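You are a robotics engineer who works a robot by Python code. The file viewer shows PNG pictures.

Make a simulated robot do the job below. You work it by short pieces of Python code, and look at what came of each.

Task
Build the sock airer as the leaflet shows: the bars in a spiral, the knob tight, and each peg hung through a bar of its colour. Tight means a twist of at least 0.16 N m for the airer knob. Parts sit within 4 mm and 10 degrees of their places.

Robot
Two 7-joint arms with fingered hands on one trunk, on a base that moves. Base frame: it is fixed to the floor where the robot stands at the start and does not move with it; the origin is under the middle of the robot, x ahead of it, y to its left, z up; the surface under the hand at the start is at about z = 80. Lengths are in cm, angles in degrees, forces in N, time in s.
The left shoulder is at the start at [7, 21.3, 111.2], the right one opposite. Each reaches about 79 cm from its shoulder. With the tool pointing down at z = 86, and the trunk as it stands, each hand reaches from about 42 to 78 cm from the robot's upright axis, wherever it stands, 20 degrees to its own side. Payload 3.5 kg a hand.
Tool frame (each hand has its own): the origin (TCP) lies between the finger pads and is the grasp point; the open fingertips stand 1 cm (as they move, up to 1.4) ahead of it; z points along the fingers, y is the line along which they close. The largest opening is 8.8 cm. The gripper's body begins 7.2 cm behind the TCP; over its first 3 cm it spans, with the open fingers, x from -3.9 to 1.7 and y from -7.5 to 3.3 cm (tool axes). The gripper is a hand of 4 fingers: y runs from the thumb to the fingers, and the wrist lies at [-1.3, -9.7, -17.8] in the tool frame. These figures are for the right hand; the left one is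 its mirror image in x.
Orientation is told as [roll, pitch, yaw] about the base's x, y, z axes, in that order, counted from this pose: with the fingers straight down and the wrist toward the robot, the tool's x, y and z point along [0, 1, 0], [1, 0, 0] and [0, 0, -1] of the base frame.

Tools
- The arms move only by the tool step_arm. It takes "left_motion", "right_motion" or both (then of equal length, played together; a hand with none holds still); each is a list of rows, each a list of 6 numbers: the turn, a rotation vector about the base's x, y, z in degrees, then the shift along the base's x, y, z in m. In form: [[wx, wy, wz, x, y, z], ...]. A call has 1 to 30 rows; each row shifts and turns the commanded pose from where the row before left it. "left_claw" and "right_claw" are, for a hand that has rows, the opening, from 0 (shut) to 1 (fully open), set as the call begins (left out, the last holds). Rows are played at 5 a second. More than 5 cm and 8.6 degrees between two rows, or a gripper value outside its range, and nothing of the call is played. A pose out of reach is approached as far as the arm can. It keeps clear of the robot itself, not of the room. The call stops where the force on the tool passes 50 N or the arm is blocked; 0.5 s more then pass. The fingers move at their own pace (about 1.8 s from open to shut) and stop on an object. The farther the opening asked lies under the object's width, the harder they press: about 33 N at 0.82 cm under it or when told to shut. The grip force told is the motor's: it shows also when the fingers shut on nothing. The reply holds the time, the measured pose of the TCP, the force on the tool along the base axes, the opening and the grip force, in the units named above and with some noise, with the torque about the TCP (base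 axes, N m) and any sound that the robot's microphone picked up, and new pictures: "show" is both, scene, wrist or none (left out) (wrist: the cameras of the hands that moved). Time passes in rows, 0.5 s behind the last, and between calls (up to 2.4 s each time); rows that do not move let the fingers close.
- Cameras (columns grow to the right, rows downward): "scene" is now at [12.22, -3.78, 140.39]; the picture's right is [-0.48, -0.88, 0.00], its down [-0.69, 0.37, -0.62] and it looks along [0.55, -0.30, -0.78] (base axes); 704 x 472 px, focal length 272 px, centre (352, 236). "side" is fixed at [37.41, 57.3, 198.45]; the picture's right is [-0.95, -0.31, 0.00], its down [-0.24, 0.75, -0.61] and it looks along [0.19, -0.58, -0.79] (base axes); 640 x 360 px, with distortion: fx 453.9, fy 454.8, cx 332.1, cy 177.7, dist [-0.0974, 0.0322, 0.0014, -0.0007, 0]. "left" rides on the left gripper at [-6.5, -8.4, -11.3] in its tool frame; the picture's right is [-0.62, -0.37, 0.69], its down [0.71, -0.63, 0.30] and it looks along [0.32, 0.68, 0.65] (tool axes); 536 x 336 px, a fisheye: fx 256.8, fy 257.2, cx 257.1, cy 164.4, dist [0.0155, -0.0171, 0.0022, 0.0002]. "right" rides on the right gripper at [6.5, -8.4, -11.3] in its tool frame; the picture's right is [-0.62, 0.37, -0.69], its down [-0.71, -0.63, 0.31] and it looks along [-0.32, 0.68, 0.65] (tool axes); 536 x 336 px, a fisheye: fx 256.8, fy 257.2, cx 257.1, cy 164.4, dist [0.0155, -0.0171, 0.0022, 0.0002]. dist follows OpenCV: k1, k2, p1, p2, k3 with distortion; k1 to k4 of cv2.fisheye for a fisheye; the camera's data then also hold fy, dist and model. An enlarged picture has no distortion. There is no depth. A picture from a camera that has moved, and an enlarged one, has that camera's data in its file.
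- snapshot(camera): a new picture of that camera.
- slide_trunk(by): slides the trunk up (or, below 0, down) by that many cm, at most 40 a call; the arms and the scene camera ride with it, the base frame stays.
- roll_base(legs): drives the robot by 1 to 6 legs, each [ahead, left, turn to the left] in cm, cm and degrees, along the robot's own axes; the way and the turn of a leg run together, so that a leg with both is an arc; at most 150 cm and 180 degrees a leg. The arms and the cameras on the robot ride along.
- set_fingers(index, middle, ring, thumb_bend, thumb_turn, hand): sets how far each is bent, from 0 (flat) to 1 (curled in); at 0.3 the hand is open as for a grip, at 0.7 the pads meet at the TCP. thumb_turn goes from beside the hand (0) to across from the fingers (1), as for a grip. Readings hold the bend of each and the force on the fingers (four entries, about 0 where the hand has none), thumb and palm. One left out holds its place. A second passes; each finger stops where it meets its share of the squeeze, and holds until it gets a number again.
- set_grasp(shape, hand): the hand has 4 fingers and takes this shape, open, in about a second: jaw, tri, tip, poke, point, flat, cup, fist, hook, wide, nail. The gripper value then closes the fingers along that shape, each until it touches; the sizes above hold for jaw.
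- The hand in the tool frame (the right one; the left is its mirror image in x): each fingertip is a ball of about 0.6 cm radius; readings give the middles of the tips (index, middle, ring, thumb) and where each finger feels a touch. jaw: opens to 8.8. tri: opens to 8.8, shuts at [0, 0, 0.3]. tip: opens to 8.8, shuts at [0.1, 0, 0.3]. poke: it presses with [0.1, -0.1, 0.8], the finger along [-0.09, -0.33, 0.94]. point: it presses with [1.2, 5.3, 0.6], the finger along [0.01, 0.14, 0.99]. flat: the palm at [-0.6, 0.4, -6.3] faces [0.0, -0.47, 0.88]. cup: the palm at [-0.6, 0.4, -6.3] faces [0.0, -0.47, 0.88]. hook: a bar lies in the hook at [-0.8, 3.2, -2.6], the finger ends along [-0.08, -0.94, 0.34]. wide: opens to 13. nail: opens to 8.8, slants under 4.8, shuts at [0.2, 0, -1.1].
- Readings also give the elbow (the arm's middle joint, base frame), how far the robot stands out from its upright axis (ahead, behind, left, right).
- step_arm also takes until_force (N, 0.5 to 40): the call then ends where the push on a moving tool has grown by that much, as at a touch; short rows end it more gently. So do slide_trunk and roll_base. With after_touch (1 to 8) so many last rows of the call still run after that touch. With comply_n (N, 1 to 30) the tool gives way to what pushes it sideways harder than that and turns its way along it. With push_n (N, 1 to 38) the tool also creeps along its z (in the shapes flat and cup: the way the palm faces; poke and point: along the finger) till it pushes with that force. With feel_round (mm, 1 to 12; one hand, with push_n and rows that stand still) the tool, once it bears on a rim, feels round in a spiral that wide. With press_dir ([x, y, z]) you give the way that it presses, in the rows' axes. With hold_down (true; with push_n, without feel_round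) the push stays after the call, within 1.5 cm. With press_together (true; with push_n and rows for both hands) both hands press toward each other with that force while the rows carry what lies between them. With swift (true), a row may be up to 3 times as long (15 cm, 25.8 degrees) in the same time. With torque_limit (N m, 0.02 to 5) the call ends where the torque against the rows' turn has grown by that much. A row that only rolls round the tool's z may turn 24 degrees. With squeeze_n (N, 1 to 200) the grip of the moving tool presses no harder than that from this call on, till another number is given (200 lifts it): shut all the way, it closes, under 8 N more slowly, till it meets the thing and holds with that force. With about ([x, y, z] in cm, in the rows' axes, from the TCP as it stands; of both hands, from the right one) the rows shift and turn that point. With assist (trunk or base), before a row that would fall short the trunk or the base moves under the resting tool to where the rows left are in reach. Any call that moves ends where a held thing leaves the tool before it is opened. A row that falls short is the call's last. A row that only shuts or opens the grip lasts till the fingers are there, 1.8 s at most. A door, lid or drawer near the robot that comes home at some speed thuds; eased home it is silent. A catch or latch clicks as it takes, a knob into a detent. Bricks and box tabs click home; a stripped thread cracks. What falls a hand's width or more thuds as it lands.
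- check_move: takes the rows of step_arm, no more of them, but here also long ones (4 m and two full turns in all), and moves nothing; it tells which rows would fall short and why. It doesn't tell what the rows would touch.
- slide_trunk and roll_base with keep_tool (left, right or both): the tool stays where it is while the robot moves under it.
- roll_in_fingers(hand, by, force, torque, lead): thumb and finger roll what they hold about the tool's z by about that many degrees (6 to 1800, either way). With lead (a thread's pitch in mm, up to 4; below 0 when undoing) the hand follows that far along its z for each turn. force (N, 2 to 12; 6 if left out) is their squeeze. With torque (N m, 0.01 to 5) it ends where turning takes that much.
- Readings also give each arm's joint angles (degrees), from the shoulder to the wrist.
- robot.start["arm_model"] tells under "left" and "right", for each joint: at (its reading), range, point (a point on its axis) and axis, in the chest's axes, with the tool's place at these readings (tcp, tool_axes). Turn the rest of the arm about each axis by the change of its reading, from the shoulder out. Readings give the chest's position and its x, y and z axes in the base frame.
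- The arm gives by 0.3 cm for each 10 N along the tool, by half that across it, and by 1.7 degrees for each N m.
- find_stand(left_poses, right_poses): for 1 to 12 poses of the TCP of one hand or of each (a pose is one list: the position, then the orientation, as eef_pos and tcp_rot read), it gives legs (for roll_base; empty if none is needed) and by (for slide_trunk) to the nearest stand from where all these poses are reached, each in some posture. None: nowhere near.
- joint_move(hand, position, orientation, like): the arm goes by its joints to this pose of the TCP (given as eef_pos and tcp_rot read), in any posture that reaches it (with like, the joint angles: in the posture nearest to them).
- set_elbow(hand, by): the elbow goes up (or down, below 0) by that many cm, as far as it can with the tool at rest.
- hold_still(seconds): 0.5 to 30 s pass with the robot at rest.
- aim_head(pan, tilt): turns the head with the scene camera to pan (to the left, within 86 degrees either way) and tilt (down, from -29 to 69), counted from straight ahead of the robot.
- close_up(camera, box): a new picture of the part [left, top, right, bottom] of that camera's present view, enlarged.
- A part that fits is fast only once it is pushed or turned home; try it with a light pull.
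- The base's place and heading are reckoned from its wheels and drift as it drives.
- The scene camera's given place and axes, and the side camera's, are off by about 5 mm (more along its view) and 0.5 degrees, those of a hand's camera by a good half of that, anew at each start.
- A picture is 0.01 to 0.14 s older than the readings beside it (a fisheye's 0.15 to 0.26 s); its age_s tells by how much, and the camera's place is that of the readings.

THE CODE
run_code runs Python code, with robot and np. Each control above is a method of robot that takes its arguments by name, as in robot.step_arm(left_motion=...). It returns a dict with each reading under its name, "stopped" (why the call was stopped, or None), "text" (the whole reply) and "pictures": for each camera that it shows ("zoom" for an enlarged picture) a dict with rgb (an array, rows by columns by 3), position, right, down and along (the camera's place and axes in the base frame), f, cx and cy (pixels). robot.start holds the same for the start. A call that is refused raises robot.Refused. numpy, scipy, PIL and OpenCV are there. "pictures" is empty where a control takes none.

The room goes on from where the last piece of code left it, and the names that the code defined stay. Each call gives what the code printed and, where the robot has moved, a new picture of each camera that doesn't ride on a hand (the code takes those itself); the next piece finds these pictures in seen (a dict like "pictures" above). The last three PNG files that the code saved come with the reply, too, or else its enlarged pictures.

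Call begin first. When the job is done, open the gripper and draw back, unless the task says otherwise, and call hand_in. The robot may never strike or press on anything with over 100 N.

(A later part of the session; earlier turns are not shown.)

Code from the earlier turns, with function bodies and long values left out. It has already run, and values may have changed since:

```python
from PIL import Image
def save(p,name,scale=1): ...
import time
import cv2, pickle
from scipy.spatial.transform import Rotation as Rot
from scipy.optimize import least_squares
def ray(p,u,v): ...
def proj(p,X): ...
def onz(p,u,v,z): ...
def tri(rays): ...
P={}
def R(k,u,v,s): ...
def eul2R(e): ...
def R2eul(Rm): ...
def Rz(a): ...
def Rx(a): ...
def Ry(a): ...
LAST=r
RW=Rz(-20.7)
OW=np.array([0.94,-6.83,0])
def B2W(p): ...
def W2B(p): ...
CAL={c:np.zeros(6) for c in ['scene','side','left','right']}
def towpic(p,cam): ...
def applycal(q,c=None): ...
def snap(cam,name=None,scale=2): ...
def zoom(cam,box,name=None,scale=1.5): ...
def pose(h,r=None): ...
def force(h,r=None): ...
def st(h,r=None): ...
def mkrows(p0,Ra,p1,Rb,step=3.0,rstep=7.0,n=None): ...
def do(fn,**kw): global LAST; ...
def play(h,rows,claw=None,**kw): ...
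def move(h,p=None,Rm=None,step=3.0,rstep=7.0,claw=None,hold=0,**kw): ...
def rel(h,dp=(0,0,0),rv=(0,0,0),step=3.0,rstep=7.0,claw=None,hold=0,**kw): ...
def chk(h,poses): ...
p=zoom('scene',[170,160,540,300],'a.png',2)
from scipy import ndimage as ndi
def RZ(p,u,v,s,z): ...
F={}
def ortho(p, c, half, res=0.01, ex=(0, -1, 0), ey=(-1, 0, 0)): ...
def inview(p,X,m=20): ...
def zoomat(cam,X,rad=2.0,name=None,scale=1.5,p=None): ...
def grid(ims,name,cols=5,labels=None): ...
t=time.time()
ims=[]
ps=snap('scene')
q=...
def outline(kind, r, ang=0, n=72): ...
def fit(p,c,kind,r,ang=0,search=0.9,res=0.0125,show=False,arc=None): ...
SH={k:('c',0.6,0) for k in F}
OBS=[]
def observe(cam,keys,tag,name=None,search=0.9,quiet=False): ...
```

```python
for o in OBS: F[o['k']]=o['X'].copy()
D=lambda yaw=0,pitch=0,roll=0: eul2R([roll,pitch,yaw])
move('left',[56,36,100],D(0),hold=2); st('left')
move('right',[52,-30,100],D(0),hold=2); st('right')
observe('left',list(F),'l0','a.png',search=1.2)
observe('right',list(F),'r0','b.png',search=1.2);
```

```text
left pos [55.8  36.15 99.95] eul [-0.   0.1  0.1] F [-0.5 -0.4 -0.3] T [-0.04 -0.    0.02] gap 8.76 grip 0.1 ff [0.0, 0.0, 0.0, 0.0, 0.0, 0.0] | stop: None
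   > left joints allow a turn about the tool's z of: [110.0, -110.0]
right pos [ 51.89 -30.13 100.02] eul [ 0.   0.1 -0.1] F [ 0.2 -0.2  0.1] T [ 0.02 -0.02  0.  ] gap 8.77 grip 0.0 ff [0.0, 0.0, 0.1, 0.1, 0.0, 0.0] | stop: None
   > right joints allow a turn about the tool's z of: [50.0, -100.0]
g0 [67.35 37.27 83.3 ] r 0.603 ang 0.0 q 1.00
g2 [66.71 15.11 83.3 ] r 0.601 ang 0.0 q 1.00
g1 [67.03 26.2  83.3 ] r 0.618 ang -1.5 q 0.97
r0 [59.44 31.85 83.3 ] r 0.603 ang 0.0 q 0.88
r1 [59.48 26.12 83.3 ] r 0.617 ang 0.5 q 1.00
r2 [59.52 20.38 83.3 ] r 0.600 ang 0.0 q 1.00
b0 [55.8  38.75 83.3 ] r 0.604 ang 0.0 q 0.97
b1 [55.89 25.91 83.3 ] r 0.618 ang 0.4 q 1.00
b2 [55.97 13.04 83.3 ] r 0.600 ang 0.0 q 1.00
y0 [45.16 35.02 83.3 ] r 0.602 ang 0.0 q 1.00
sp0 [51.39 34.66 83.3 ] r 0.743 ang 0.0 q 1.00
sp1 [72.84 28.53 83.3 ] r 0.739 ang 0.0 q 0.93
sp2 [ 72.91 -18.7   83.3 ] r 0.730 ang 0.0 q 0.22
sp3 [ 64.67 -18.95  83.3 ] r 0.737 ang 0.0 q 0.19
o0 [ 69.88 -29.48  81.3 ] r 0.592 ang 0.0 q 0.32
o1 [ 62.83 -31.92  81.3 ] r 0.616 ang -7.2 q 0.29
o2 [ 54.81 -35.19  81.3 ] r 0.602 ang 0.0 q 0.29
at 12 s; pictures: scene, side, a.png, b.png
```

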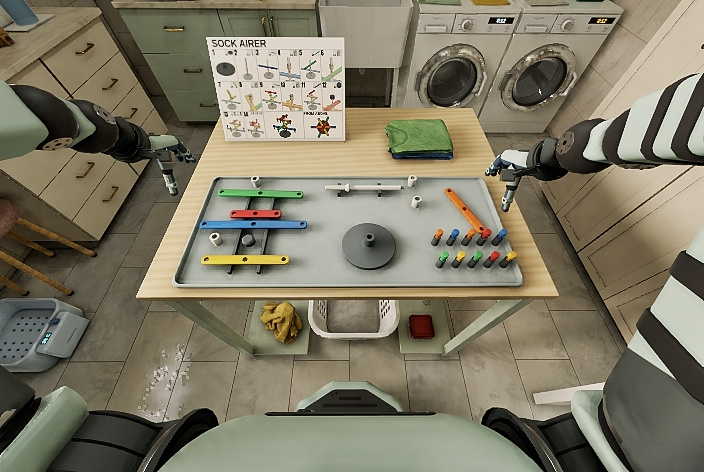

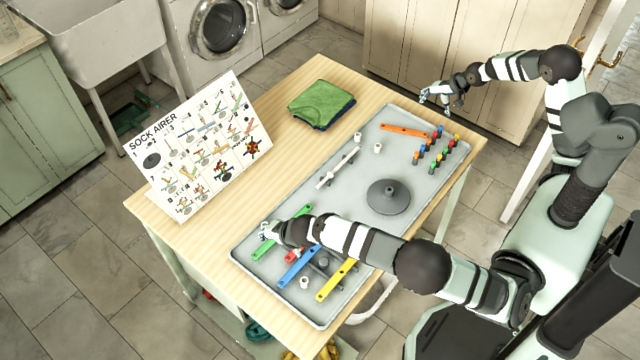

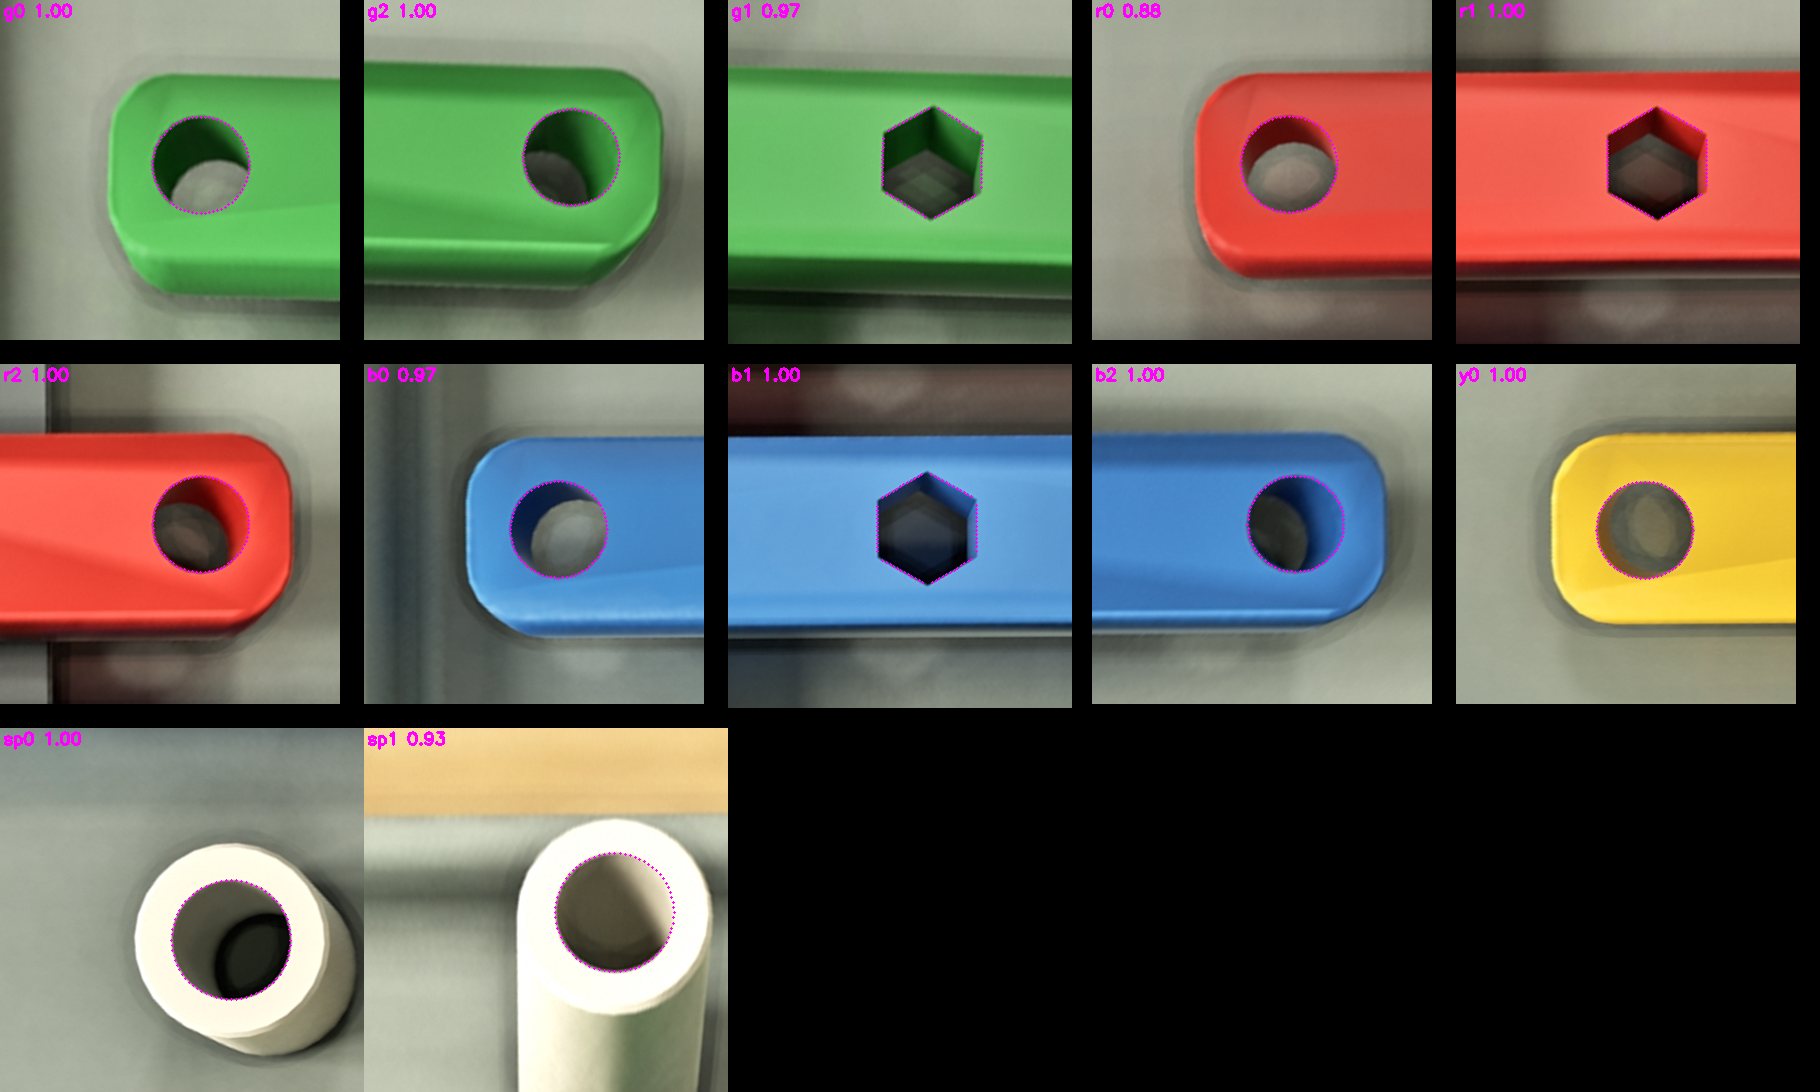

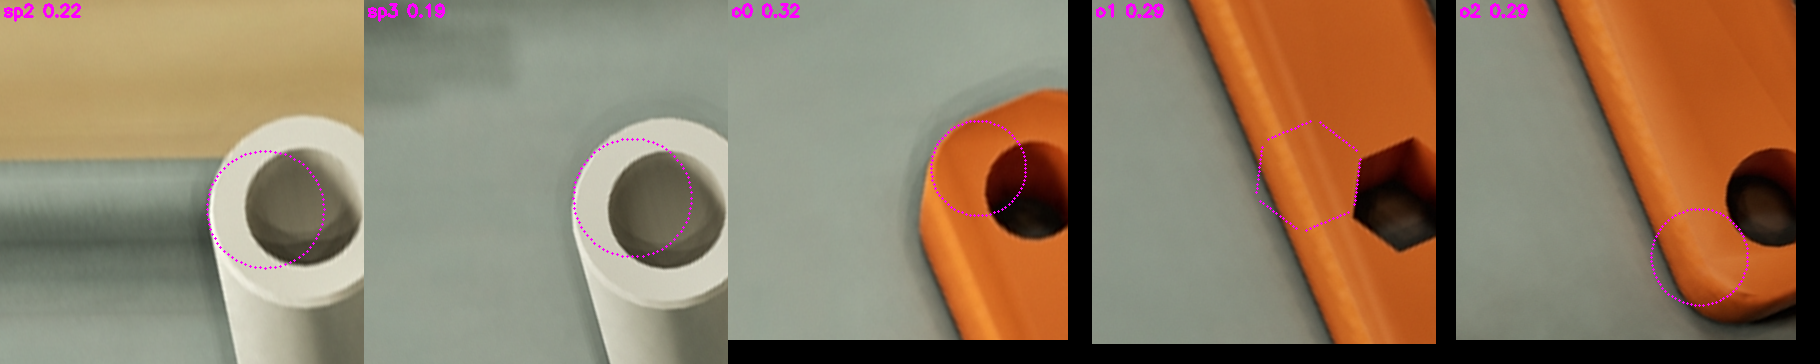

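```python
def observe(cam,keys,tag,name=None,search=0.9,quiet=False,rad=None):
    ps=snap(cam); ims=[];lab=[]; out={}
    for k in keys:
        if not inview(ps,F[k]): continue
        try: q=zoomat(cam,F[k],p=ps,rad=rad or search+1)
        except robot.Refused as e: print(e); continue
        if q['f']<400: continue
        o=fit(q,F[k],*SH[k],show=True,search=search)
        if o is None: continue
        ims.append(o.pop('im')); lab.append('%s %.2f'%(k,o['q']))
        if o['q']>0.75 and abs(o['r']-SH[k][1])<0.04:
            o['k']=k;o['tag']=tag; o['J']=LAST.get(cam+'_joint angles'); o['chest']=LAST['chest position']; OBS.append(o); out[k]=o
        if not quiet: print(k,o['X'],'r %.3f ang %.1f q %.2f'%(o['r'],o['ang'],o['q']))
    if name and ims: grid(ims,name,5,lab)
    print(tag,list(out)); return out
observe('right',list(F),'r0',search=2.2)
for i,(p,Rm) in enumerate([([60,-14,98],D(0)),([58,-12,100],D(-35)),([58,-22,100],D(35)),([54,-36,104],D(20,15,15))]):
    move('right',p,Rm,hold=2); st('right'); observe('right',list(F),'r%d'%(i+1),search=2.2,quiet=True)
```

```text
sp2 [ 72.94 -19.17  83.3 ] r 0.731 ang 0.0 q 0.90
sp3 [ 64.52 -19.38  83.3 ] r 0.732 ang 0.0 q 1.00
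o0 [ 69.61 -30.18  81.3 ] r 0.612 ang 0.0 q 1.00
o1 [ 62.59 -33.15  81.3 ] r 0.628 ang -6.9 q 0.94
o2 [ 55.56 -36.13  81.3 ] r 0.613 ang 0.0 q 0.97
r0 ['sp2', 'sp3', 'o0', 'o1', 'o2']
right pos [ 60.14 -13.77  98.06] eul [ 0.   0.1 -0.1] F [-0.1  0.1  0.1] T [-0.    0.01  0.  ] gap 8.77 grip 0.0 ff [0.0, 0.0, 0.1, 0.0, 0.0, 0.0] | stop: None
   > right joints allow a turn about the tool's z of: [20.0, -90.0]
r1 ['sp2', 'sp3', 'o1', 'sock']
right pos [ 57.9  -12.21  99.87] eul [ -0.1  -0.2 -34.8] F [ 0.7  0.5 -0.6] T [ 0.01 -0.01  0.05] gap 8.77 grip 0.0 ff [0.1, 0.0, 0.0, 0.1, 0.0, 0.0] | stop: None
   > right joints allow a turn about the tool's z of: [0.0, -140.0]
r2 ['sp2', 'sp3', 'o0', 'o1', 'sock']
right pos [ 58.01 -22.08 100.08] eul [ 0.   0.  35.3] F [-0.1 -0.6 -0.5] T [ 0.01 -0.01 -0.01] gap 8.77 grip 0.1 ff [0.0, 0.0, 0.0, 0.0, 0.1, 0.1] | stop: None
   > right joints allow a turn about the tool's z of: [120.0, -60.0]
r3 ['sp2', 'sp3', 'o1', 'sock']
right pos [ 53.9  -36.15 103.95] eul [15.2 15.2 19.7] F [ 0.1 -0.3 -0.3] T [-0.04 -0.01  0.01] gap 8.77 grip 0.0 ff [0.0, 0.0, 0.0, 0.0, 0.0, 0.0] | stop: None
   > right joints allow a turn about the tool's z of: [130.0, -30.0]
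r4 ['sp2', 'sp3', 'o0', 'o1', 'o2', 'sock']
at 20 s; pictures: scene, side, 139_zoom.png, 140_zoom.png, 141_zoom.png
```

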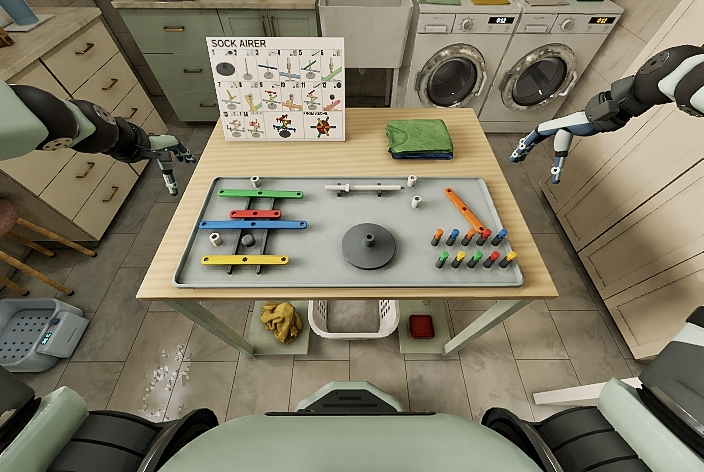

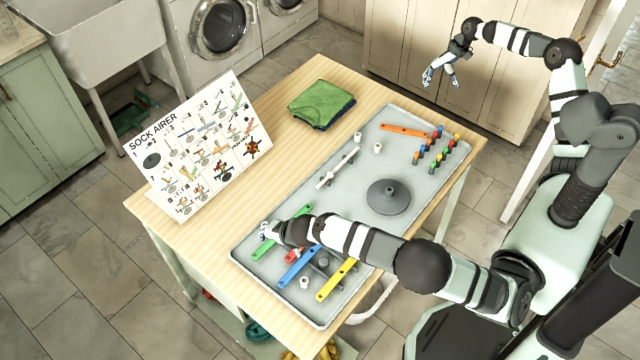

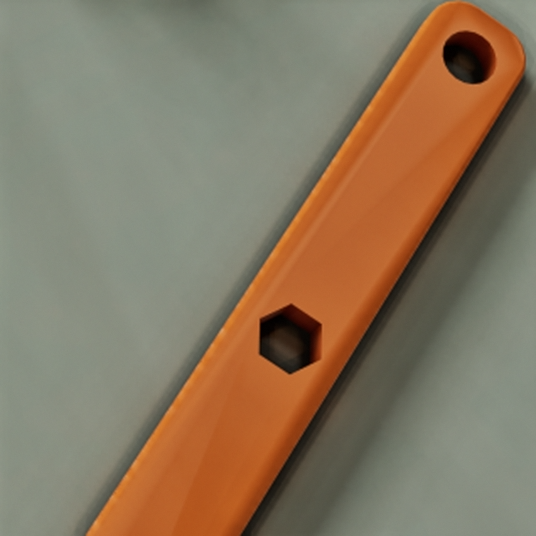

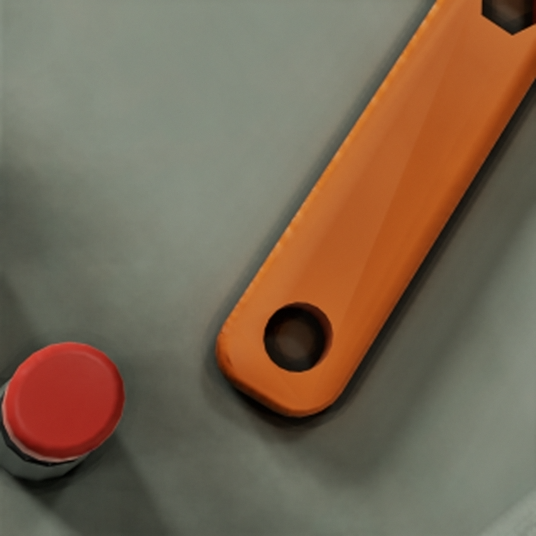

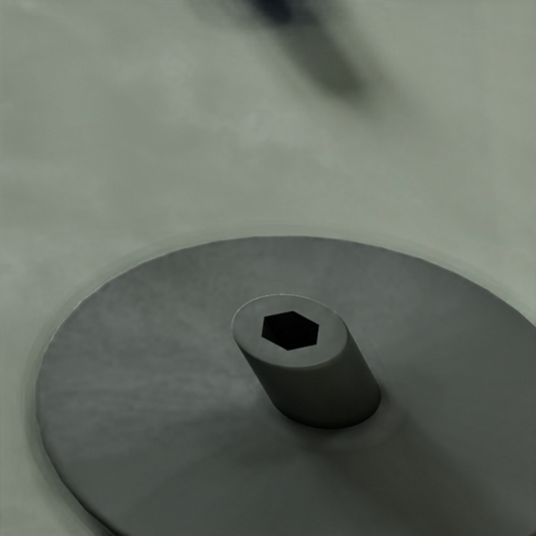

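```python
def tiny(): Image.fromarray(np.zeros((8,8,3),np.uint8)).save('t.png')
for i,(p,Rm) in enumerate([([57,4,104],D(30)),([55,6,100],D(65))]):
    move('right',p,Rm,hold=2); st('right'); observe('right',list(F),'r%d'%(i+5),search=2.2,quiet=True)
move('right',[52,-36,104],D(10),hold=2)
for i,(p,Rm) in enumerate([([56,26,98],D(-35)),([54,30,100],D(35)),([58,8,100],D(-10)),([56,0,100],D(-50)),([56,20,104],D(-20,15,-15))]):
    move('left',p,Rm,hold=2); st('left'); observe('left',list(F),'l%d'%(i+1),search=2.0,quiet=True)
move('left',[54,36,102],D(0),hold=2)
observe('scene',list(F),'s1',search=1,quiet=True)
tiny()
```

```text
right pos [ 56.92   3.89 104.12] eul [-0.3 -0.1 29.9] F [-0.5 -0.5  0.6] T [-0.02  0.   -0.03] gap 8.77 grip 0.1 ff [0.1, 0.0, 0.1, 0.0, 0.0, 0.0] | stop: None
   > right joints allow a turn about the tool's z of: [10.0, -70.0]
r5 ['g0', 'g2', 'g1', 'r0', 'r1', 'r2', 'b1', 'b2', 'y2', 'sp0', 'sp1', 'sock']
right pos [55.08  6.37 99.98] eul [ 0.  -0.2 65.1] F [-0.3  0.2  0.1] T [-0.02 -0.02  0.01] gap 8.77 grip 0.0 ff [0.0, 0.0, 0.1, 0.1, 0.0, 0.0] | stop: None
   > right joints allow a turn about the tool's z of: [40.0, -50.0]
r6 ['g0', 'g2', 'g1', 'r0', 'r1', 'r2', 'b0', 'b1', 'b2', 'y0', 'y1', 'y2', 'sp0', 'sp1']
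left pos [56.13 26.01 98.14] eul [  0.1   0.1 -34.9] F [-0.2  0.   0. ] T [ 0.03  0.   -0.02] gap 8.76 grip 0.2 ff [0.0, 0.1, 0.0, 0.0, 0.1, 0.0] | stop: None
   > left joints allow a turn about the tool's z of: [100.0, -180.0]
l1 ['g0', 'g2', 'g1', 'r1', 'r2', 'b1', 'b2', 'y1', 'y2', 'sp1']
left pos [ 53.86  30.14 100.13] eul [-0.1 -0.2 34.8] F [-0.   0.1 -0.1] T [-0.02  0.02 -0.04] gap 8.76 grip 0.2 ff [0.1, 0.1, 0.0, 0.0, 0.0, 0.0] | stop: None
   > left joints allow a turn about the tool's z of: [180.0, -120.0]
l2 ['g0', 'g2', 'g1', 'r0', 'r1', 'r2', 'b0', 'b1', 'b2', 'y0', 'y1', 'sp0', 'sp1']
left pos [57.78  7.92 99.74] eul [  0.2   0.2 -10.1] F [-0.2 -0.1  0.8] T [ 0.02 -0.02  0.  ] gap 8.76 grip 0.1 ff [0.0, 0.0, 0.0, 0.0, 0.1, 0.0] | stop: None
   > left joints allow a turn about the tool's z of: [100.0, -50.0]
l3 ['g2', 'g1', 'r2', 'b2', 'sp3', 'sock']
left pos [56.1  -0.08 99.93] eul [ -0.1  -0.3 -50.2] F [-0.3  0.6 -0.2] T [0.02 0.01 0.02] gap 8.76 grip 0.0 ff [0.0, 0.0, 0.0, 0.1, 0.0, 0.1] | stop: None
   > left joints allow a turn about the tool's z of: [60.0, -60.0]
l4 ['sp2', 'o0', 'o1', 'o2', 'sock']
left pos [ 56.05  19.85 104.11] eul [-15.1  15.2 -19.8] F [ 0.4  0.1 -0.6] T [-0.03  0.02  0.  ] gap 8.76 grip 0.1 ff [0.0, 0.1, 0.1, 0.0, 0.1, 0.1] | stop: None
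   > left joints allow a turn about the tool's z of: [50.0, -90.0]
l5 ['g0', 'g2', 'r0', 'r2', 'b2', 'y1', 'y2', 'sp3', 'sock']
s1 ['g0', 'g2', 'g1', 'r0', 'r1', 'r2', 'b0', 'b1', 'b2', 'y0', 'y1', 'y2', 'sp0', 'sp1', 'sp2', 'sp3', 'o0', 'o1', 'o2', 'sock']
at 44 s; pictures: scene, side, t.png
```

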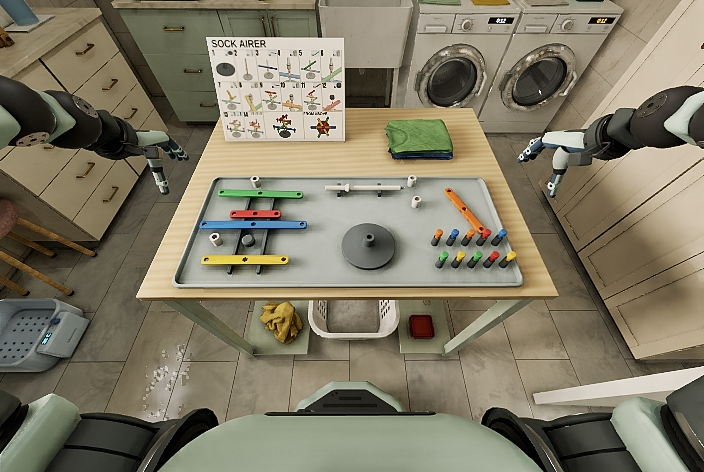

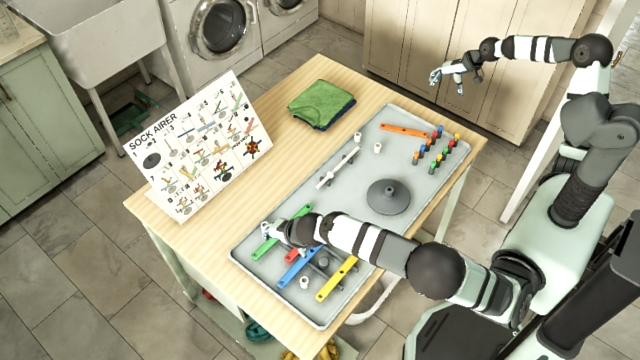

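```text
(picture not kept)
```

```python
keys=sorted({o['k'] for o in OBS}); cams=['scene','left','right']
def resid(x,detail=False):
    C={c:x[6*i:6*i+6] for i,c in enumerate(cams)}; X={k:x[18+3*i:21+3*i] for i,k in enumerate(keys)}
    out=[]
    for o in OBS:
        q=applycal(dict(o['p']),C[o['p']['cam']]); oo,d=ray(q,*o['uv']); v=X[o['k']]-oo; e=v-(v@d)*d; out.append(e)
    if detail: return np.array(out)
    pr=np.concatenate([C[c]/np.array([.5,.5,.5,.5,.5,.5])*0.02 for c in cams])
    return np.concatenate([np.ravel(out),pr])
x0=np.r_[np.zeros(18),np.ravel([F[k] for k in keys])]
o=least_squares(resid,x0); x=o.x
print({c:x[6*i:6*i+6] for i,c in enumerate(cams)})
for i,k in enumerate(keys): print(k,x[18+3*i:21+3*i])
E=resid(x,True); print('rms',np.sqrt((E**2).sum(1).mean()))
for t in sorted({o['tag'] for o in OBS}):
    e=E[[o['tag']==t for o in OBS]]; print(t,len(e),e.mean(0).round(3),e.std(0).round(3))
```

```text
{'scene': array([-0.03,  0.15, -0.83, -0.42,  0.58,  0.44]), 'left': array([ 0.46,  0.09,  0.29, -0.06, -0.3 ,  0.5 ]), 'right': array([-0.6 ,  0.24, -0.13,  0.  ,  0.11,  0.98])}
b0 [55.92 38.98 82.49]
b1 [55.92 26.01 82.37]
b2 [55.93 13.01 82.29]
g0 [67.75 37.53 82.26]
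g1 [67.19 26.25 82.35]
g2 [66.84 15.04 82.25]
o0 [ 69.19 -29.76  80.86]
o1 [ 62.11 -32.63  80.83]
o2 [ 54.98 -35.48  80.89]
r0 [59.6  31.99 82.38]
r1 [59.57 26.21 82.34]
r2 [59.56 20.4  82.33]
sock [49.91 -4.51 84.86]
sp0 [51.34 34.72 83.26]
sp1 [72.5  28.64 83.02]
sp2 [ 72.71 -18.77  82.92]
sp3 [ 64.27 -18.9   82.94]
y0 [45.14 35.27 82.51]
y1 [45.15 25.89 82.41]
y2 [45.14 16.51 82.34]
rms 0.09457746026733821
l0 12 [-0.02  0.02 -0.01] [0.02 0.02 0.02]
l1 10 [ 0.01 -0.07  0.  ] [0.03 0.03 0.01]
l2 13 [ 0.03 -0.01  0.01] [0.03 0.02 0.01]
l3 6 [ 0.04 -0.04 -0.01] [0.05 0.05 0.01]
l4 5 [ 0.11 -0.07  0.11] [0.03 0.05 0.03]
l5 9 [-0.15  0.1  -0.03] [0.03 0.03 0.04]
r0 5 [-0.12  0.18 -0.11] [0.02 0.01 0.03]
r1 4 [ 0.05 -0.03  0.04] [0.03 0.01 0.02]
r2 5 [-0.05 -0.02 -0.01] [0.03 0.01 0.02]
r3 4 [-0.02  0.01  0.01] [0.03 0.04 0.03]
r4 6 [ 0.09 -0.09  0.01] [0.02 0.02 0.03]
r5 12 [0.04 0.03 0.03] [0.03 0.02 0.01]
r6 14 [-0.   -0.02 -0.02] [0.04 0.02 0.02]
s0 20 [-0. -0. -0.] [0.02 0.02 0.01]
s1 20 [0. 0. 0.] [0.02 0.02 0.01]
at 44 s; pictures: none, as the robot has not moved
```

```python
AM=robot.start['arm_model']
CH=np.array(LAST['chest axes'])
print(CH, LAST['chest position'])
def fk(h,J,chest=None):
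    m=AM[h]; pts=np.array(m['point'],float); ax=np.array(m['axis'],float); ax/=np.linalg.norm(ax,axis=1)[:,None]
    Rm=np.eye(3); t=np.zeros(3); Po=[];Ax=[]
    for i in range(7):
        Po.append(Rm@pts[i]+t); Ax.append(Rm@ax[i])
        Ri=Rot.from_rotvec(ax[i]*np.radians(J[i]-m['at'][i])).as_matrix()
        t=Rm@(pts[i]-Ri@pts[i])+t; Rm=Rm@Ri
    tcp=Rm@np.array(m['tcp'])+t; T=Rm@np.array(m['tool_axes']).T
    C=RW.T@CH.T; c=B2W(LAST['chest position'] if chest is None else chest)
    return np.array(Po)@C.T+c,np.array(Ax)@C.T,C@tcp+c,C@T
for h in ['left','right']:
    a=fk(h,LAST[h+'_joint angles']); print(a[2],pose(h)[0],R2eul(a[3]),R2eul(pose(h)[1]))
OB=[o for o in OBS if o['p']['cam']=='scene' or o.get('J') is not None]
for o in OB:
    if o['p']['cam']!='scene': o['fk']=fk(o['p']['cam'],o['J'],o['chest'])
def kin(q,fkv,dq):
    w=np.radians(dq)@fkv[1]; v=(np.radians(dq)[:,None]*np.cross(fkv[1],q['position']-fkv[0])).sum(0)
    Rm=Rot.from_rotvec(w).as_matrix(); q['position']=q['position']+v
    for k in ['right','down','along']: q[k]=Rm@q[k]
    return q
def resid(x,detail=False):
    C={c:x[6*i:6*i+6] for i,c in enumerate(cams)}; DQ={'left':x[18:25],'right':x[25:32]}; X={k:x[32+3*i:35+3*i] for i,k in enumerate(keys)}
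    out=[]
    for o in OB:
        c=o['p']['cam']; q=applycal(dict(o['p']),C[c])
        if c!='scene': q=kin(q,o['fk'],DQ[c])
        oo,d=ray(q,*o['uv']); v=X[o['k']]-oo; out.append(v-(v@d)*d)
    if detail: return np.array(out)
    zs=np.array([X[k][2] for k in keys if k[0] in 'bgry'])
    return np.concatenate([np.ravel(out),x[:18]/0.4*0.01,x[18:32]/0.3*0.01,(zs-zs.mean())*0.3])
x0=np.r_[np.zeros(32),np.ravel([F[k] for k in keys])]
o=least_squares(resid,x0); x=o.x
print({c:x[6*i:6*i+6] for i,c in enumerate(cams)},x[18:25],x[25:32])
for i,k in enumerate(keys): print(k,x[32+3*i:35+3*i])
E=resid(x,True); print('rms',np.sqrt((E**2).sum(1).mean()))
for t in sorted({o['tag'] for o in OB}):
    e=E[[o['tag']==t for o in OB]]; print(t,len(e),e.mean(0).round(3),e.std(0).round(3))
```

```text
[[ 0.94 -0.35 -0.  ]
 [ 0.35  0.94  0.  ]
 [ 0.   -0.    1.  ]] [0.99, -6.62, 111.21]
[ 53.79  36.08 102.31] [ 54.21  36.18 102.12] [ 0.02 -0.13 -0.16] [ 0.1  0.  -0.1]
[ 51.69 -36.1  104.11] [ 52.08 -36.12 103.9 ] [-0.07  0.03 10.27] [-0.   0.2 10.2]
{'scene': array([ 0.11,  0.24, -0.57, -0.2 ,  0.53,  1.32]), 'left': array([0.61, 0.45, 0.7 , 0.34, 0.18, 3.02]), 'right': array([-0.9 ,  0.24, -0.11,  0.43,  0.96, -0.69])} [ 1.36 -0.55 -0.65  1.1  -1.25  1.09  2.81] [-0.16  1.06  0.03  0.02  0.02 -0.4   1.51]
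b0 [56.42 38.59 83.09]
b1 [56.23 25.72 82.91]
b2 [56.08 12.81 82.73]
g0 [68.12 37.02 82.92]
g1 [67.49 25.85 82.86]
g2 [66.94 14.68 82.77]
o0 [ 68.7  -29.79  80.97]
o1 [ 61.68 -32.57  80.91]
o2 [ 54.65 -35.38  80.77]
r0 [59.95 31.61 82.98]
r1 [59.87 25.88 82.88]
r2 [59.79 20.1  82.82]
sock [49.92 -4.58 84.95]
sp0 [51.79 34.42 83.84]
sp1 [72.83 28.18 83.56]
sp2 [ 72.3  -18.96  83.1 ]
sp3 [ 63.94 -19.01  83.12]
y0 [45.68 35.09 82.99]
y1 [45.54 25.73 82.9 ]
y2 [45.41 16.41 82.78]
rms 0.06873024825599058
l1 10 [-0.   -0.02 -0.01] [0.05 0.05 0.02]
l2 13 [0.02 0.   0.02] [0.03 0.04 0.02]
l3 6 [-0.   -0.02 -0.02] [0.07 0.03 0.04]
l4 5 [ 0.07 -0.05  0.05] [0.06 0.04 0.04]
l5 9 [-0.07  0.06 -0.01] [0.04 0.02 0.02]
r0 5 [-0.05  0.06 -0.03] [0.04 0.03 0.03]
r1 4 [ 0.   -0.01  0.02] [0.04 0.02 0.01]
r2 5 [-0.04  0.02 -0.02] [0.04 0.03 0.03]
r3 4 [-0.01 -0.04  0.01] [0.04 0.04 0.01]
r4 6 [ 0.06 -0.01  0.01] [0.03 0.02 0.02]
r5 12 [ 0.05 -0.01  0.02] [0.02 0.01 0.02]
r6 14 [-0.03 -0.   -0.02] [0.03 0.03 0.03]
s0 20 [-0. -0. -0.] [0.02 0.02 0.01]
s1 20 [0. 0. 0.] [0.02 0.02 0.01]
at 44 s; pictures: none, as the robot has not moved
```

```python
CAL['scene']=np.array([-0.03,0.15,-0.83,-0.42,0.58,0.44]); CAL['left']=np.array([0.46,0.09,0.29,-0.06,-0.3,0.5]); CAL['right']=np.array([-0.6,0.24,-0.13,0.,0.11,0.98])
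F.update({'b0':[55.92,38.98,82.49],'b1':[55.92,26.01,82.37],'b2':[55.93,13.01,82.29],'g0':[67.75,37.53,82.26],'g1':[67.19,26.25,82.35],'g2':[66.84,15.04,82.25],'o0':[69.19,-29.76,80.86],'o1':[62.11,-32.63,80.83],'o2':[54.98,-35.48,80.89],'r0':[59.6,31.99,82.38],'r1':[59.57,26.21,82.34],'r2':[59.56,20.4,82.33],'sock':[49.91,-4.51,84.86],'sp0':[51.34,34.72,83.26],'sp1':[72.5,28.64,83.02],'sp2':[72.71,-18.77,82.92],'sp3':[64.27,-18.9,82.94],'y0':[45.14,35.27,82.51],'y1':[45.15,25.89,82.41],'y2':[45.14,16.51,82.34]})
F={k:np.array(v,float) for k,v in F.items()}
move('left',[56,32,97],D(0),hold=2)
def meas():
    ps=snap('left'); out=[]
    for k in ['b1','g1']:
        o=fit(zoomat('left',F[k],p=ps),F[k],*SH[k]); out.append(o['X'][:2])
    print(pose('left')[0],R2eul(pose('left')[1]),np.ravel(out).round(3),LAST['left_joint angles'],LAST['robot x, y, heading'],LAST['chest position'])
meas()
for d in [(3,0,0),(-3,0,0),(0,3,0),(0,-3,0),(0,0,3),(0,0,-3)]:
    rel('left',d); rel('left',-np.array(d),hold=2); print(d,end=' '); meas()
for i in range(6):
    rel('left',(0,0.05 if i<3 else -0.05,0),hold=1); meas()
tiny()
```

```text
[56.   32.28 96.98] [ 0.1  0.1 -0.1] [55.85 25.99 67.2  26.26] [149.5, 28.9, 4.8, 102.6, 15.2, -7.3, -27.5] [0.93, -6.81, -20.6] [0.98, -6.61, 111.21]
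(3, 0, 0) [55.92 32.1  97.01] [ 0.1  0.1 -0.1] [55.81 25.95 67.12 26.2 ] [149.7, 28.7, 4.6, 102.9, 15.1, -7.3, -27.3] [0.93, -6.81, -20.6] [1.01, -6.63, 111.21]
(-3, 0, 0) [55.88 32.32 96.87] [ 0.1  0.1 -0.1] [55.89 25.93 67.11 26.21] [149.3, 28.6, 4.4, 102.5, 14.7, -7.3, -27.3] [0.93, -6.81, -20.6] [0.97, -6.61, 111.21]
(0, 3, 0) [55.95 32.3  96.78] [0.  0.1 0. ] [55.82 26.03 67.07 26.3 ] [149.4, 28.4, 4.2, 102.6, 14.4, -7.4, -27.1] [0.93, -6.81, -20.6] [1.07, -6.65, 111.22]
(0, -3, 0) [56.   31.92 96.93] [0.1 0.1 0. ] [55.97 25.97 67.27 26.25] [149.3, 29.1, 5.3, 102.5, 15.7, -7.3, -27.5] [0.93, -6.81, -20.6] [1.13, -6.75, 111.17]
(0, 0, 3) [55.81 32.17 96.81] [0.1 0.  0. ] [55.9  25.97 67.21 26.22] [149.5, 29.1, 4.8, 102.9, 15.3, -7.1, -27.6] [0.93, -6.81, -20.6] [0.97, -6.56, 111.27]
(0, 0, -3) [55.83 32.11 96.73] [ 0.1  0.  -0.1] [56.01 26.06 67.37 26.32] [149.4, 28.8, 4.7, 103.1, 15.0, -6.8, -27.2] [0.93, -6.81, -20.6] [1.04, -6.61, 111.31]
[55.82 32.2  96.76] [ 0.1  0.  -0.1] [55.83 26.01 67.06 26.25] [149.3, 28.9, 4.6, 103.0, 15.0, -6.8, -27.4] [0.93, -6.81, -20.6] [1.03, -6.61, 111.31]
[55.88 32.21 96.81] [ 0.1  0.  -0.1] [56.02 26.11 67.38 26.38] [149.5, 28.9, 4.6, 102.8, 15.0, -7.1, -27.4] [0.93, -6.81, -20.6] [1.04, -6.62, 111.31]
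[55.97 32.31 96.76] [0.1 0.1 0. ] [56.01 25.95 67.34 26.23] [149.4, 29.0, 4.5, 102.7, 14.9, -7.1, -27.6] [0.93, -6.81, -20.6] [1.04, -6.61, 111.31]
[55.98 32.29 96.79] [0.1 0.1 0. ] [56.   25.95 67.34 26.22] [149.4, 29.0, 4.5, 102.7, 14.9, -7.1, -27.6] [0.93, -6.81, -20.6] [1.03, -6.61, 111.31]
[55.75 32.25 96.83] [0.1 0.  0. ] [55.92 26.02 67.18 26.27] [149.6, 28.9, 4.5, 103.0, 15.0, -7.0, -27.4] [0.93, -6.81, -20.6] [1.03, -6.62, 111.31]
[55.75 32.25 96.82] [ 0.1  0.1 -0.2] [55.92 26.05 67.16 26.3 ] [149.6, 28.9, 4.5, 103.0, 15.0, -7.0, -27.4] [0.93, -6.81, -20.6] [1.03, -6.61, 111.31]
at 60 s; pictures: scene, side, t.png
```

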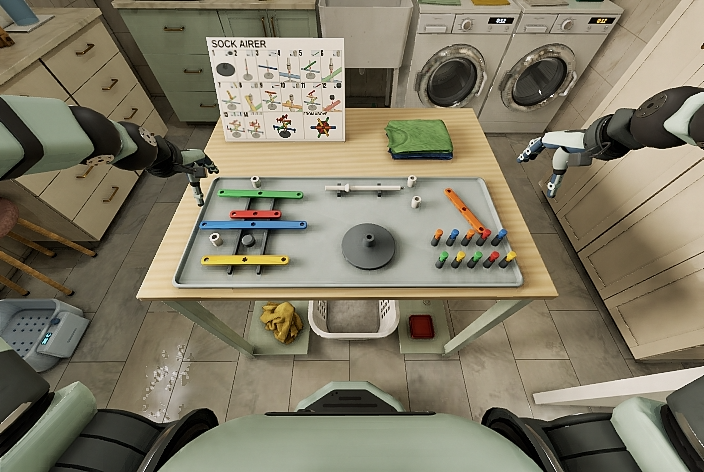

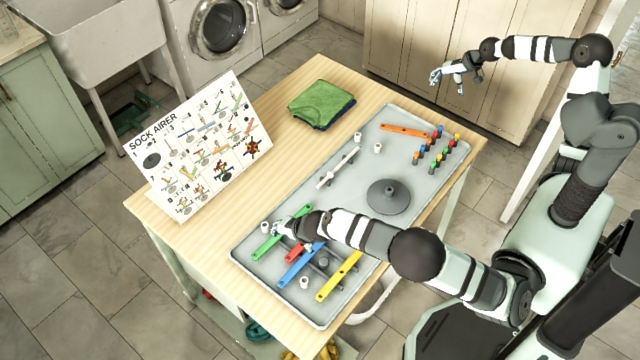

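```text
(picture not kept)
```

```python
def ba(OB,keys,x0=None):
    tags=sorted({o['tag'] for o in OB}); nt=len(tags)
    def resid(x,detail=False):
        C={c:x[6*i:6*i+6] for i,c in enumerate(cams)}; T={t:x[18+6*i:24+6*i] for i,t in enumerate(tags)}; b=18+6*nt; X={k:x[b+3*i:b+3+3*i] for i,k in enumerate(keys)}
        out=[]; cache={}
        for o in OB:
            c=o['p']['cam']; cc=C[c]+T[o['tag']]
            if o['tag'] not in cache: cache[o['tag']]=Rot.from_rotvec(np.radians(cc[3:])).as_matrix()
            M=o['p']['M0']; d=np.array([(o['uv'][0]-o['p']['cx'])/o['p']['f'],(o['uv'][1]-o['p']['cy'])/o['p']['f'],1]); d=M@cache[o['tag']]@d; d/=np.linalg.norm(d)
            v=X[o['k']]-o['p']['p0']-M@cc[:3]; out.append(v-(v@d)*d)
        if detail: return np.array(out)
        zs=[]
        for g in [[k for k in keys if k[0] in 'bgry'],[k for k in keys if k[:2]=='sp'],[k for k in keys if k[0]=='o']]:
            z=np.array([X[k][2] for k in g]); zs+=list(z-z.mean())
        sig=np.concatenate([[.07]*3+[.1]*3 if t[0]!='s' else [.05]*6 for t in tags])
        return np.concatenate([np.ravel(out)/0.01,x[:18]/0.5,x[18:b]/sig,np.array(zs)/0.01])
    x0=np.r_[CAL['scene'],CAL['left'],CAL['right'],np.zeros(6*nt),np.ravel([F[k] for k in keys])]
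    o=least_squares(resid,x0,loss='soft_l1',f_scale=2); x=o.x; b=18+6*nt
    E=resid(x,True); print('rms',np.sqrt((E**2).sum(1).mean()))
    return {c:x[6*i:6*i+6] for i,c in enumerate(cams)},{t:x[18+6*i:24+6*i] for i,t in enumerate(tags)},{k:x[b+3*i:b+3+3*i] for i,k in enumerate(keys)}
C,T,X=ba(OBS,keys); print(C)
for t in T: print(t,T[t])
for k in X: print(k,X[k])
```

```text
rms 0.0036441836007640232
{'scene': array([-0.13,  0.09, -0.94, -0.37,  0.65,  0.26]), 'left': array([0.2 , 0.2 , 0.3 , 0.16, 0.03, 0.37]), 'right': array([-0.45, -0.  , -0.22, -0.11,  0.08,  0.65])}
l0 [0.03 0.06 0.09 0.02 0.06 0.02]
l1 [ 0.   -0.01 -0.02  0.12  0.04  0.04]
l2 [-0.01 -0.   -0.02  0.04  0.01 -0.03]
l3 [ 0.01 -0.06 -0.01  0.01 -0.02  0.12]
l4 [-0.08 -0.13  0.08 -0.09 -0.16 -0.31]
l5 [ 0.03  0.16 -0.13 -0.09  0.03  0.04]
r0 [-0.13 -0.05 -0.06  0.08 -0.13 -0.03]
r1 [ 0.02 -0.01  0.01 -0.06  0.02 -0.04]
r2 [ 0.01  0.04 -0.02 -0.1   0.03  0.04]
r3 [-0.02  0.02 -0.05 -0.    0.04  0.19]
r4 [ 0.04 -0.03  0.1   0.03  0.03  0.03]
r5 [ 0.03 -0.05  0.02  0.02  0.01 -0.02]
r6 [ 0.01  0.09  0.    0.02 -0.02 -0.11]
s0 [ 0.   -0.   -0.   -0.01  0.    0.  ]
s1 [-0.    0.01 -0.    0.    0.    0.  ]
b0 [55.95 39.06 82.44]
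b1 [55.94 26.05 82.43]
b2 [55.92 13.04 82.43]
g0 [67.63 37.47 82.44]
g1 [67.21 26.26 82.44]
g2 [66.79 15.06 82.43]
o0 [ 69.16 -29.63  81.24]
o1 [ 62.13 -32.52  81.24]
o2 [ 55.09 -35.42  81.24]
r0 [59.58 32.04 82.44]
r1 [59.57 26.24 82.43]
r2 [59.56 20.43 82.44]
sock [49.95 -4.52 85.03]
sp0 [51.35 34.8  83.23]
sp1 [72.39 28.61 83.24]
sp2 [ 72.64 -18.69  83.24]
sp3 [ 64.21 -18.84  83.24]
y0 [45.15 35.36 82.43]
y1 [45.13 25.95 82.44]
y2 [45.13 16.54 82.44]
at 60 s; pictures: none, as the robot has not moved
```

```python
CAL.update(C); F.update(X)
def ruled(p,c,half,res,name=None,ex=(0,-1,0),ey=(-1,0,0),tick=1.0):
    im=ortho(p,c,half,res,ex,ey).copy(); hx,hy=(half,half) if np.isscalar(half) else half
    ex=np.array(ex,float);ey=np.array(ey,float); c=np.array(c,float)
    for axv,hh,horiz in((ex,hx,True),(ey,hy,False)):
        k=np.abs(axv).argmax(); sg=np.sign(axv[k]); al=abs(axv[k])>0.999; c0=c[k] if al else 0; sg=sg if al else 1
        for v in np.arange(np.ceil((c0-hh)/tick*5),np.floor((c0+hh)/tick*5)+1):
            val=v*tick/5; px=int(round((sg*(val-c0)+hh)/res)); big=v%5==0; L=14 if big else 6
            if horiz:
                cv2.line(im,(px,0),(px,L),(255,0,255),1)
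                if big: cv2.putText(im,'%g'%round(val,2),(px+2,26),0,0.45,(255,0,255),1)
            else:
                cv2.line(im,(0,px),(L,px),(255,0,255),1)
                if big: cv2.putText(im,'%g'%round(val,2),(16,px+4),0,0.45,(255,0,255),1)
    if name: Image.fromarray(im).save(name)
    return im
move('left',[66,4,96],D(0),hold=2); st('left')
q=snap('left','c.png',1.5)
q1=zoomat('left',[70,-4,82.3],rad=14,name='a.png',scale=2)
```

```text
left pos [66.03  3.94 96.32] eul [ 0.2 -0.1  0.3] F [-0.4 -0.5  0.1] T [ 0.   -0.01  0.  ] gap 8.78 grip 0.1 ff [0.0, 0.0, 0.1, 0.0, 0.0, 0.0] | stop: None
   > left joints allow a turn about the tool's z of: [80.0, -20.0]
at 62 s; pictures: scene, side, c.png, a.png
```

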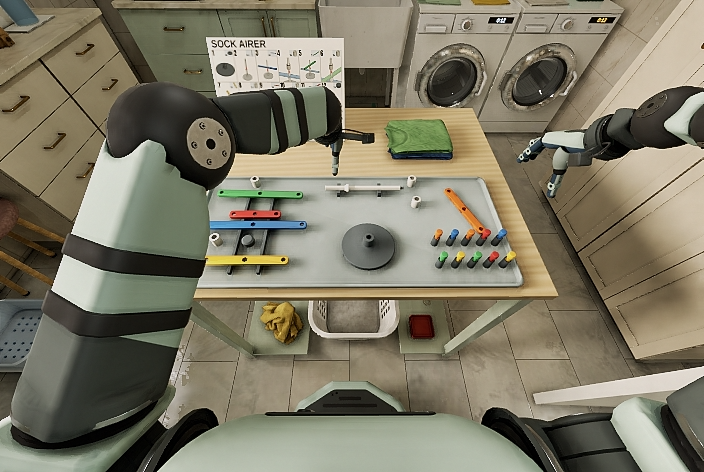

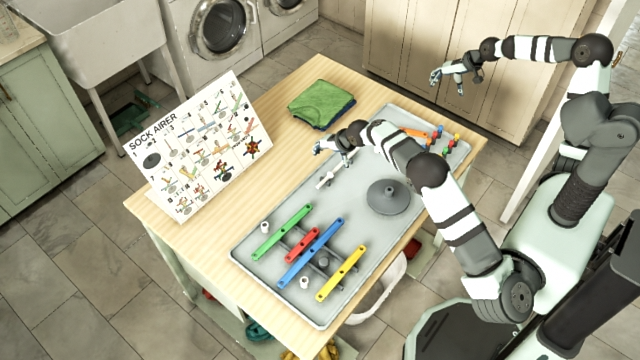

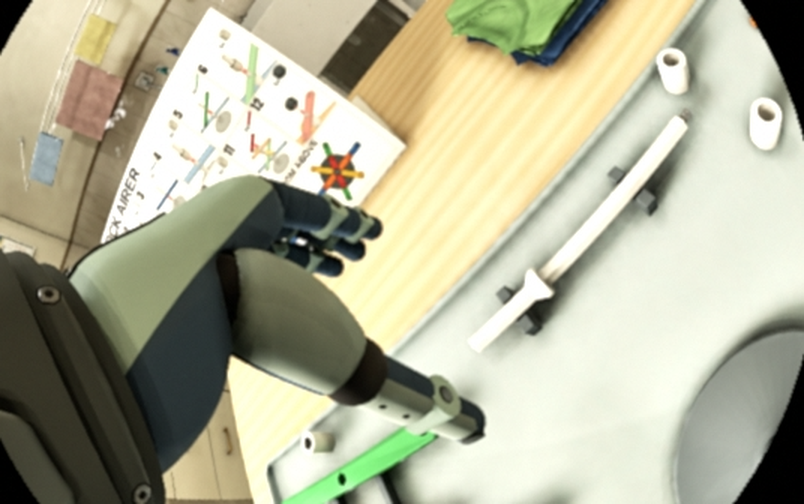

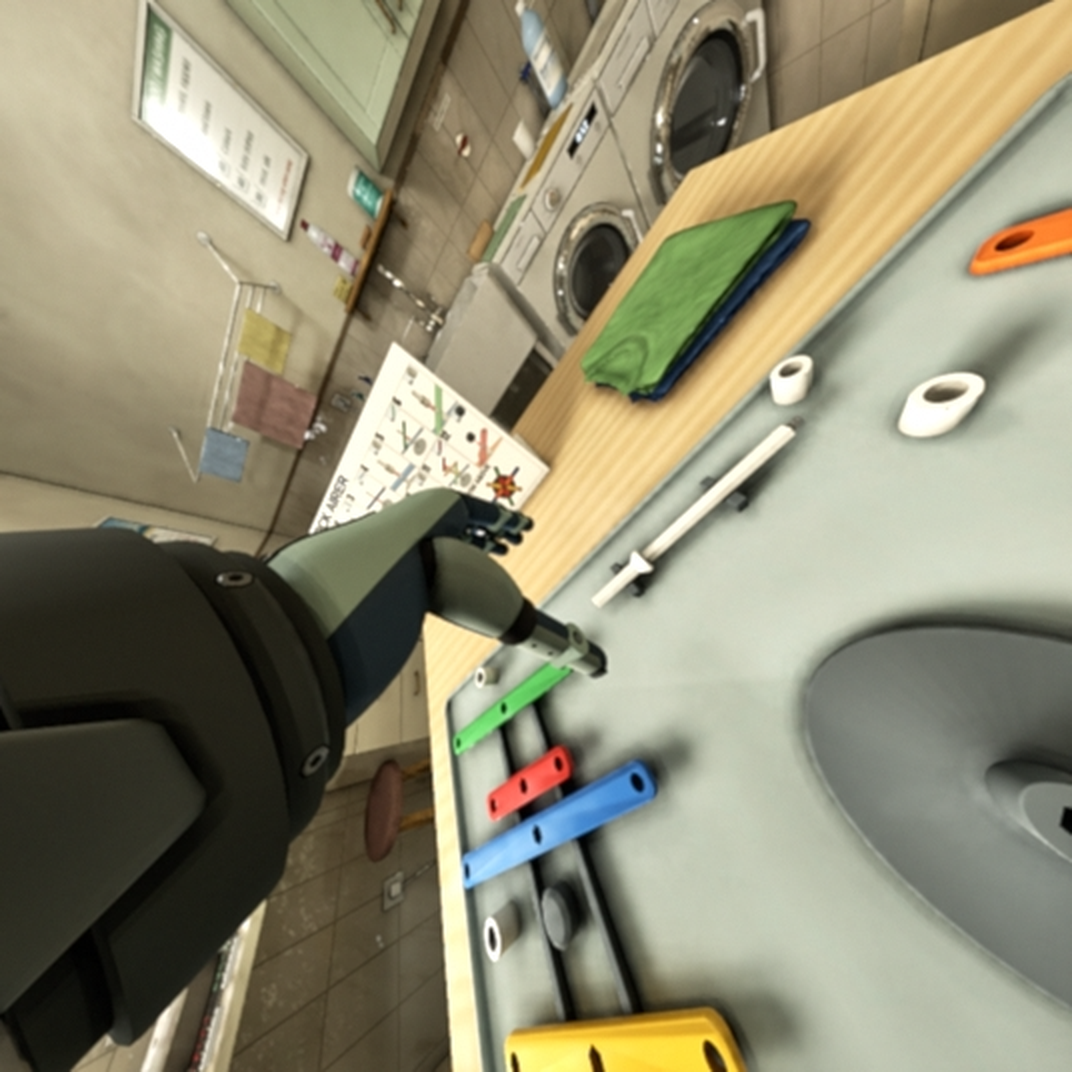

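```python
def mosaic(cam,pts,c,half,res,ex=(0,-1,0),ey=(-1,0,0),rad=3,ps=None):
    ps=ps or snap(cam); qs=[zoomat(cam,X,rad=rad,p=ps) for X in pts]
    return qs
def compose(qs,c,half,res,ex=(0,-1,0),ey=(-1,0,0),tick=1.0):
    out=None
    for q in qs:
        im=ruled(q,c,half,res,None,ex,ey,tick)
        m=ortho(dict(q,rgb=np.full(q['rgb'].shape,255,np.uint8)),c,half,res,ex,ey).min(2)>250
        if out is None: out=im; have=m
        else: out[m&~have]=im[m&~have]; have|=m
    return out
pts=[[70,y,82.3] for y in (6,1,-4,-9,-14)]
QL=mosaic('left',pts,0,0,0,rad=3.5); QS=mosaic('scene',[[70,y,82.3] for y in (2,-10)],0,0,0,rad=3.5)
a=compose(QL,[69.5,-4.5,82.3],(13,2.5),0.016); b=compose(QS,[69.5,-4.5,82.3],(13,2.5),0.016)
grid([a,b],'a.png',1)
```

```text
at 62 s; pictures: a.png
```

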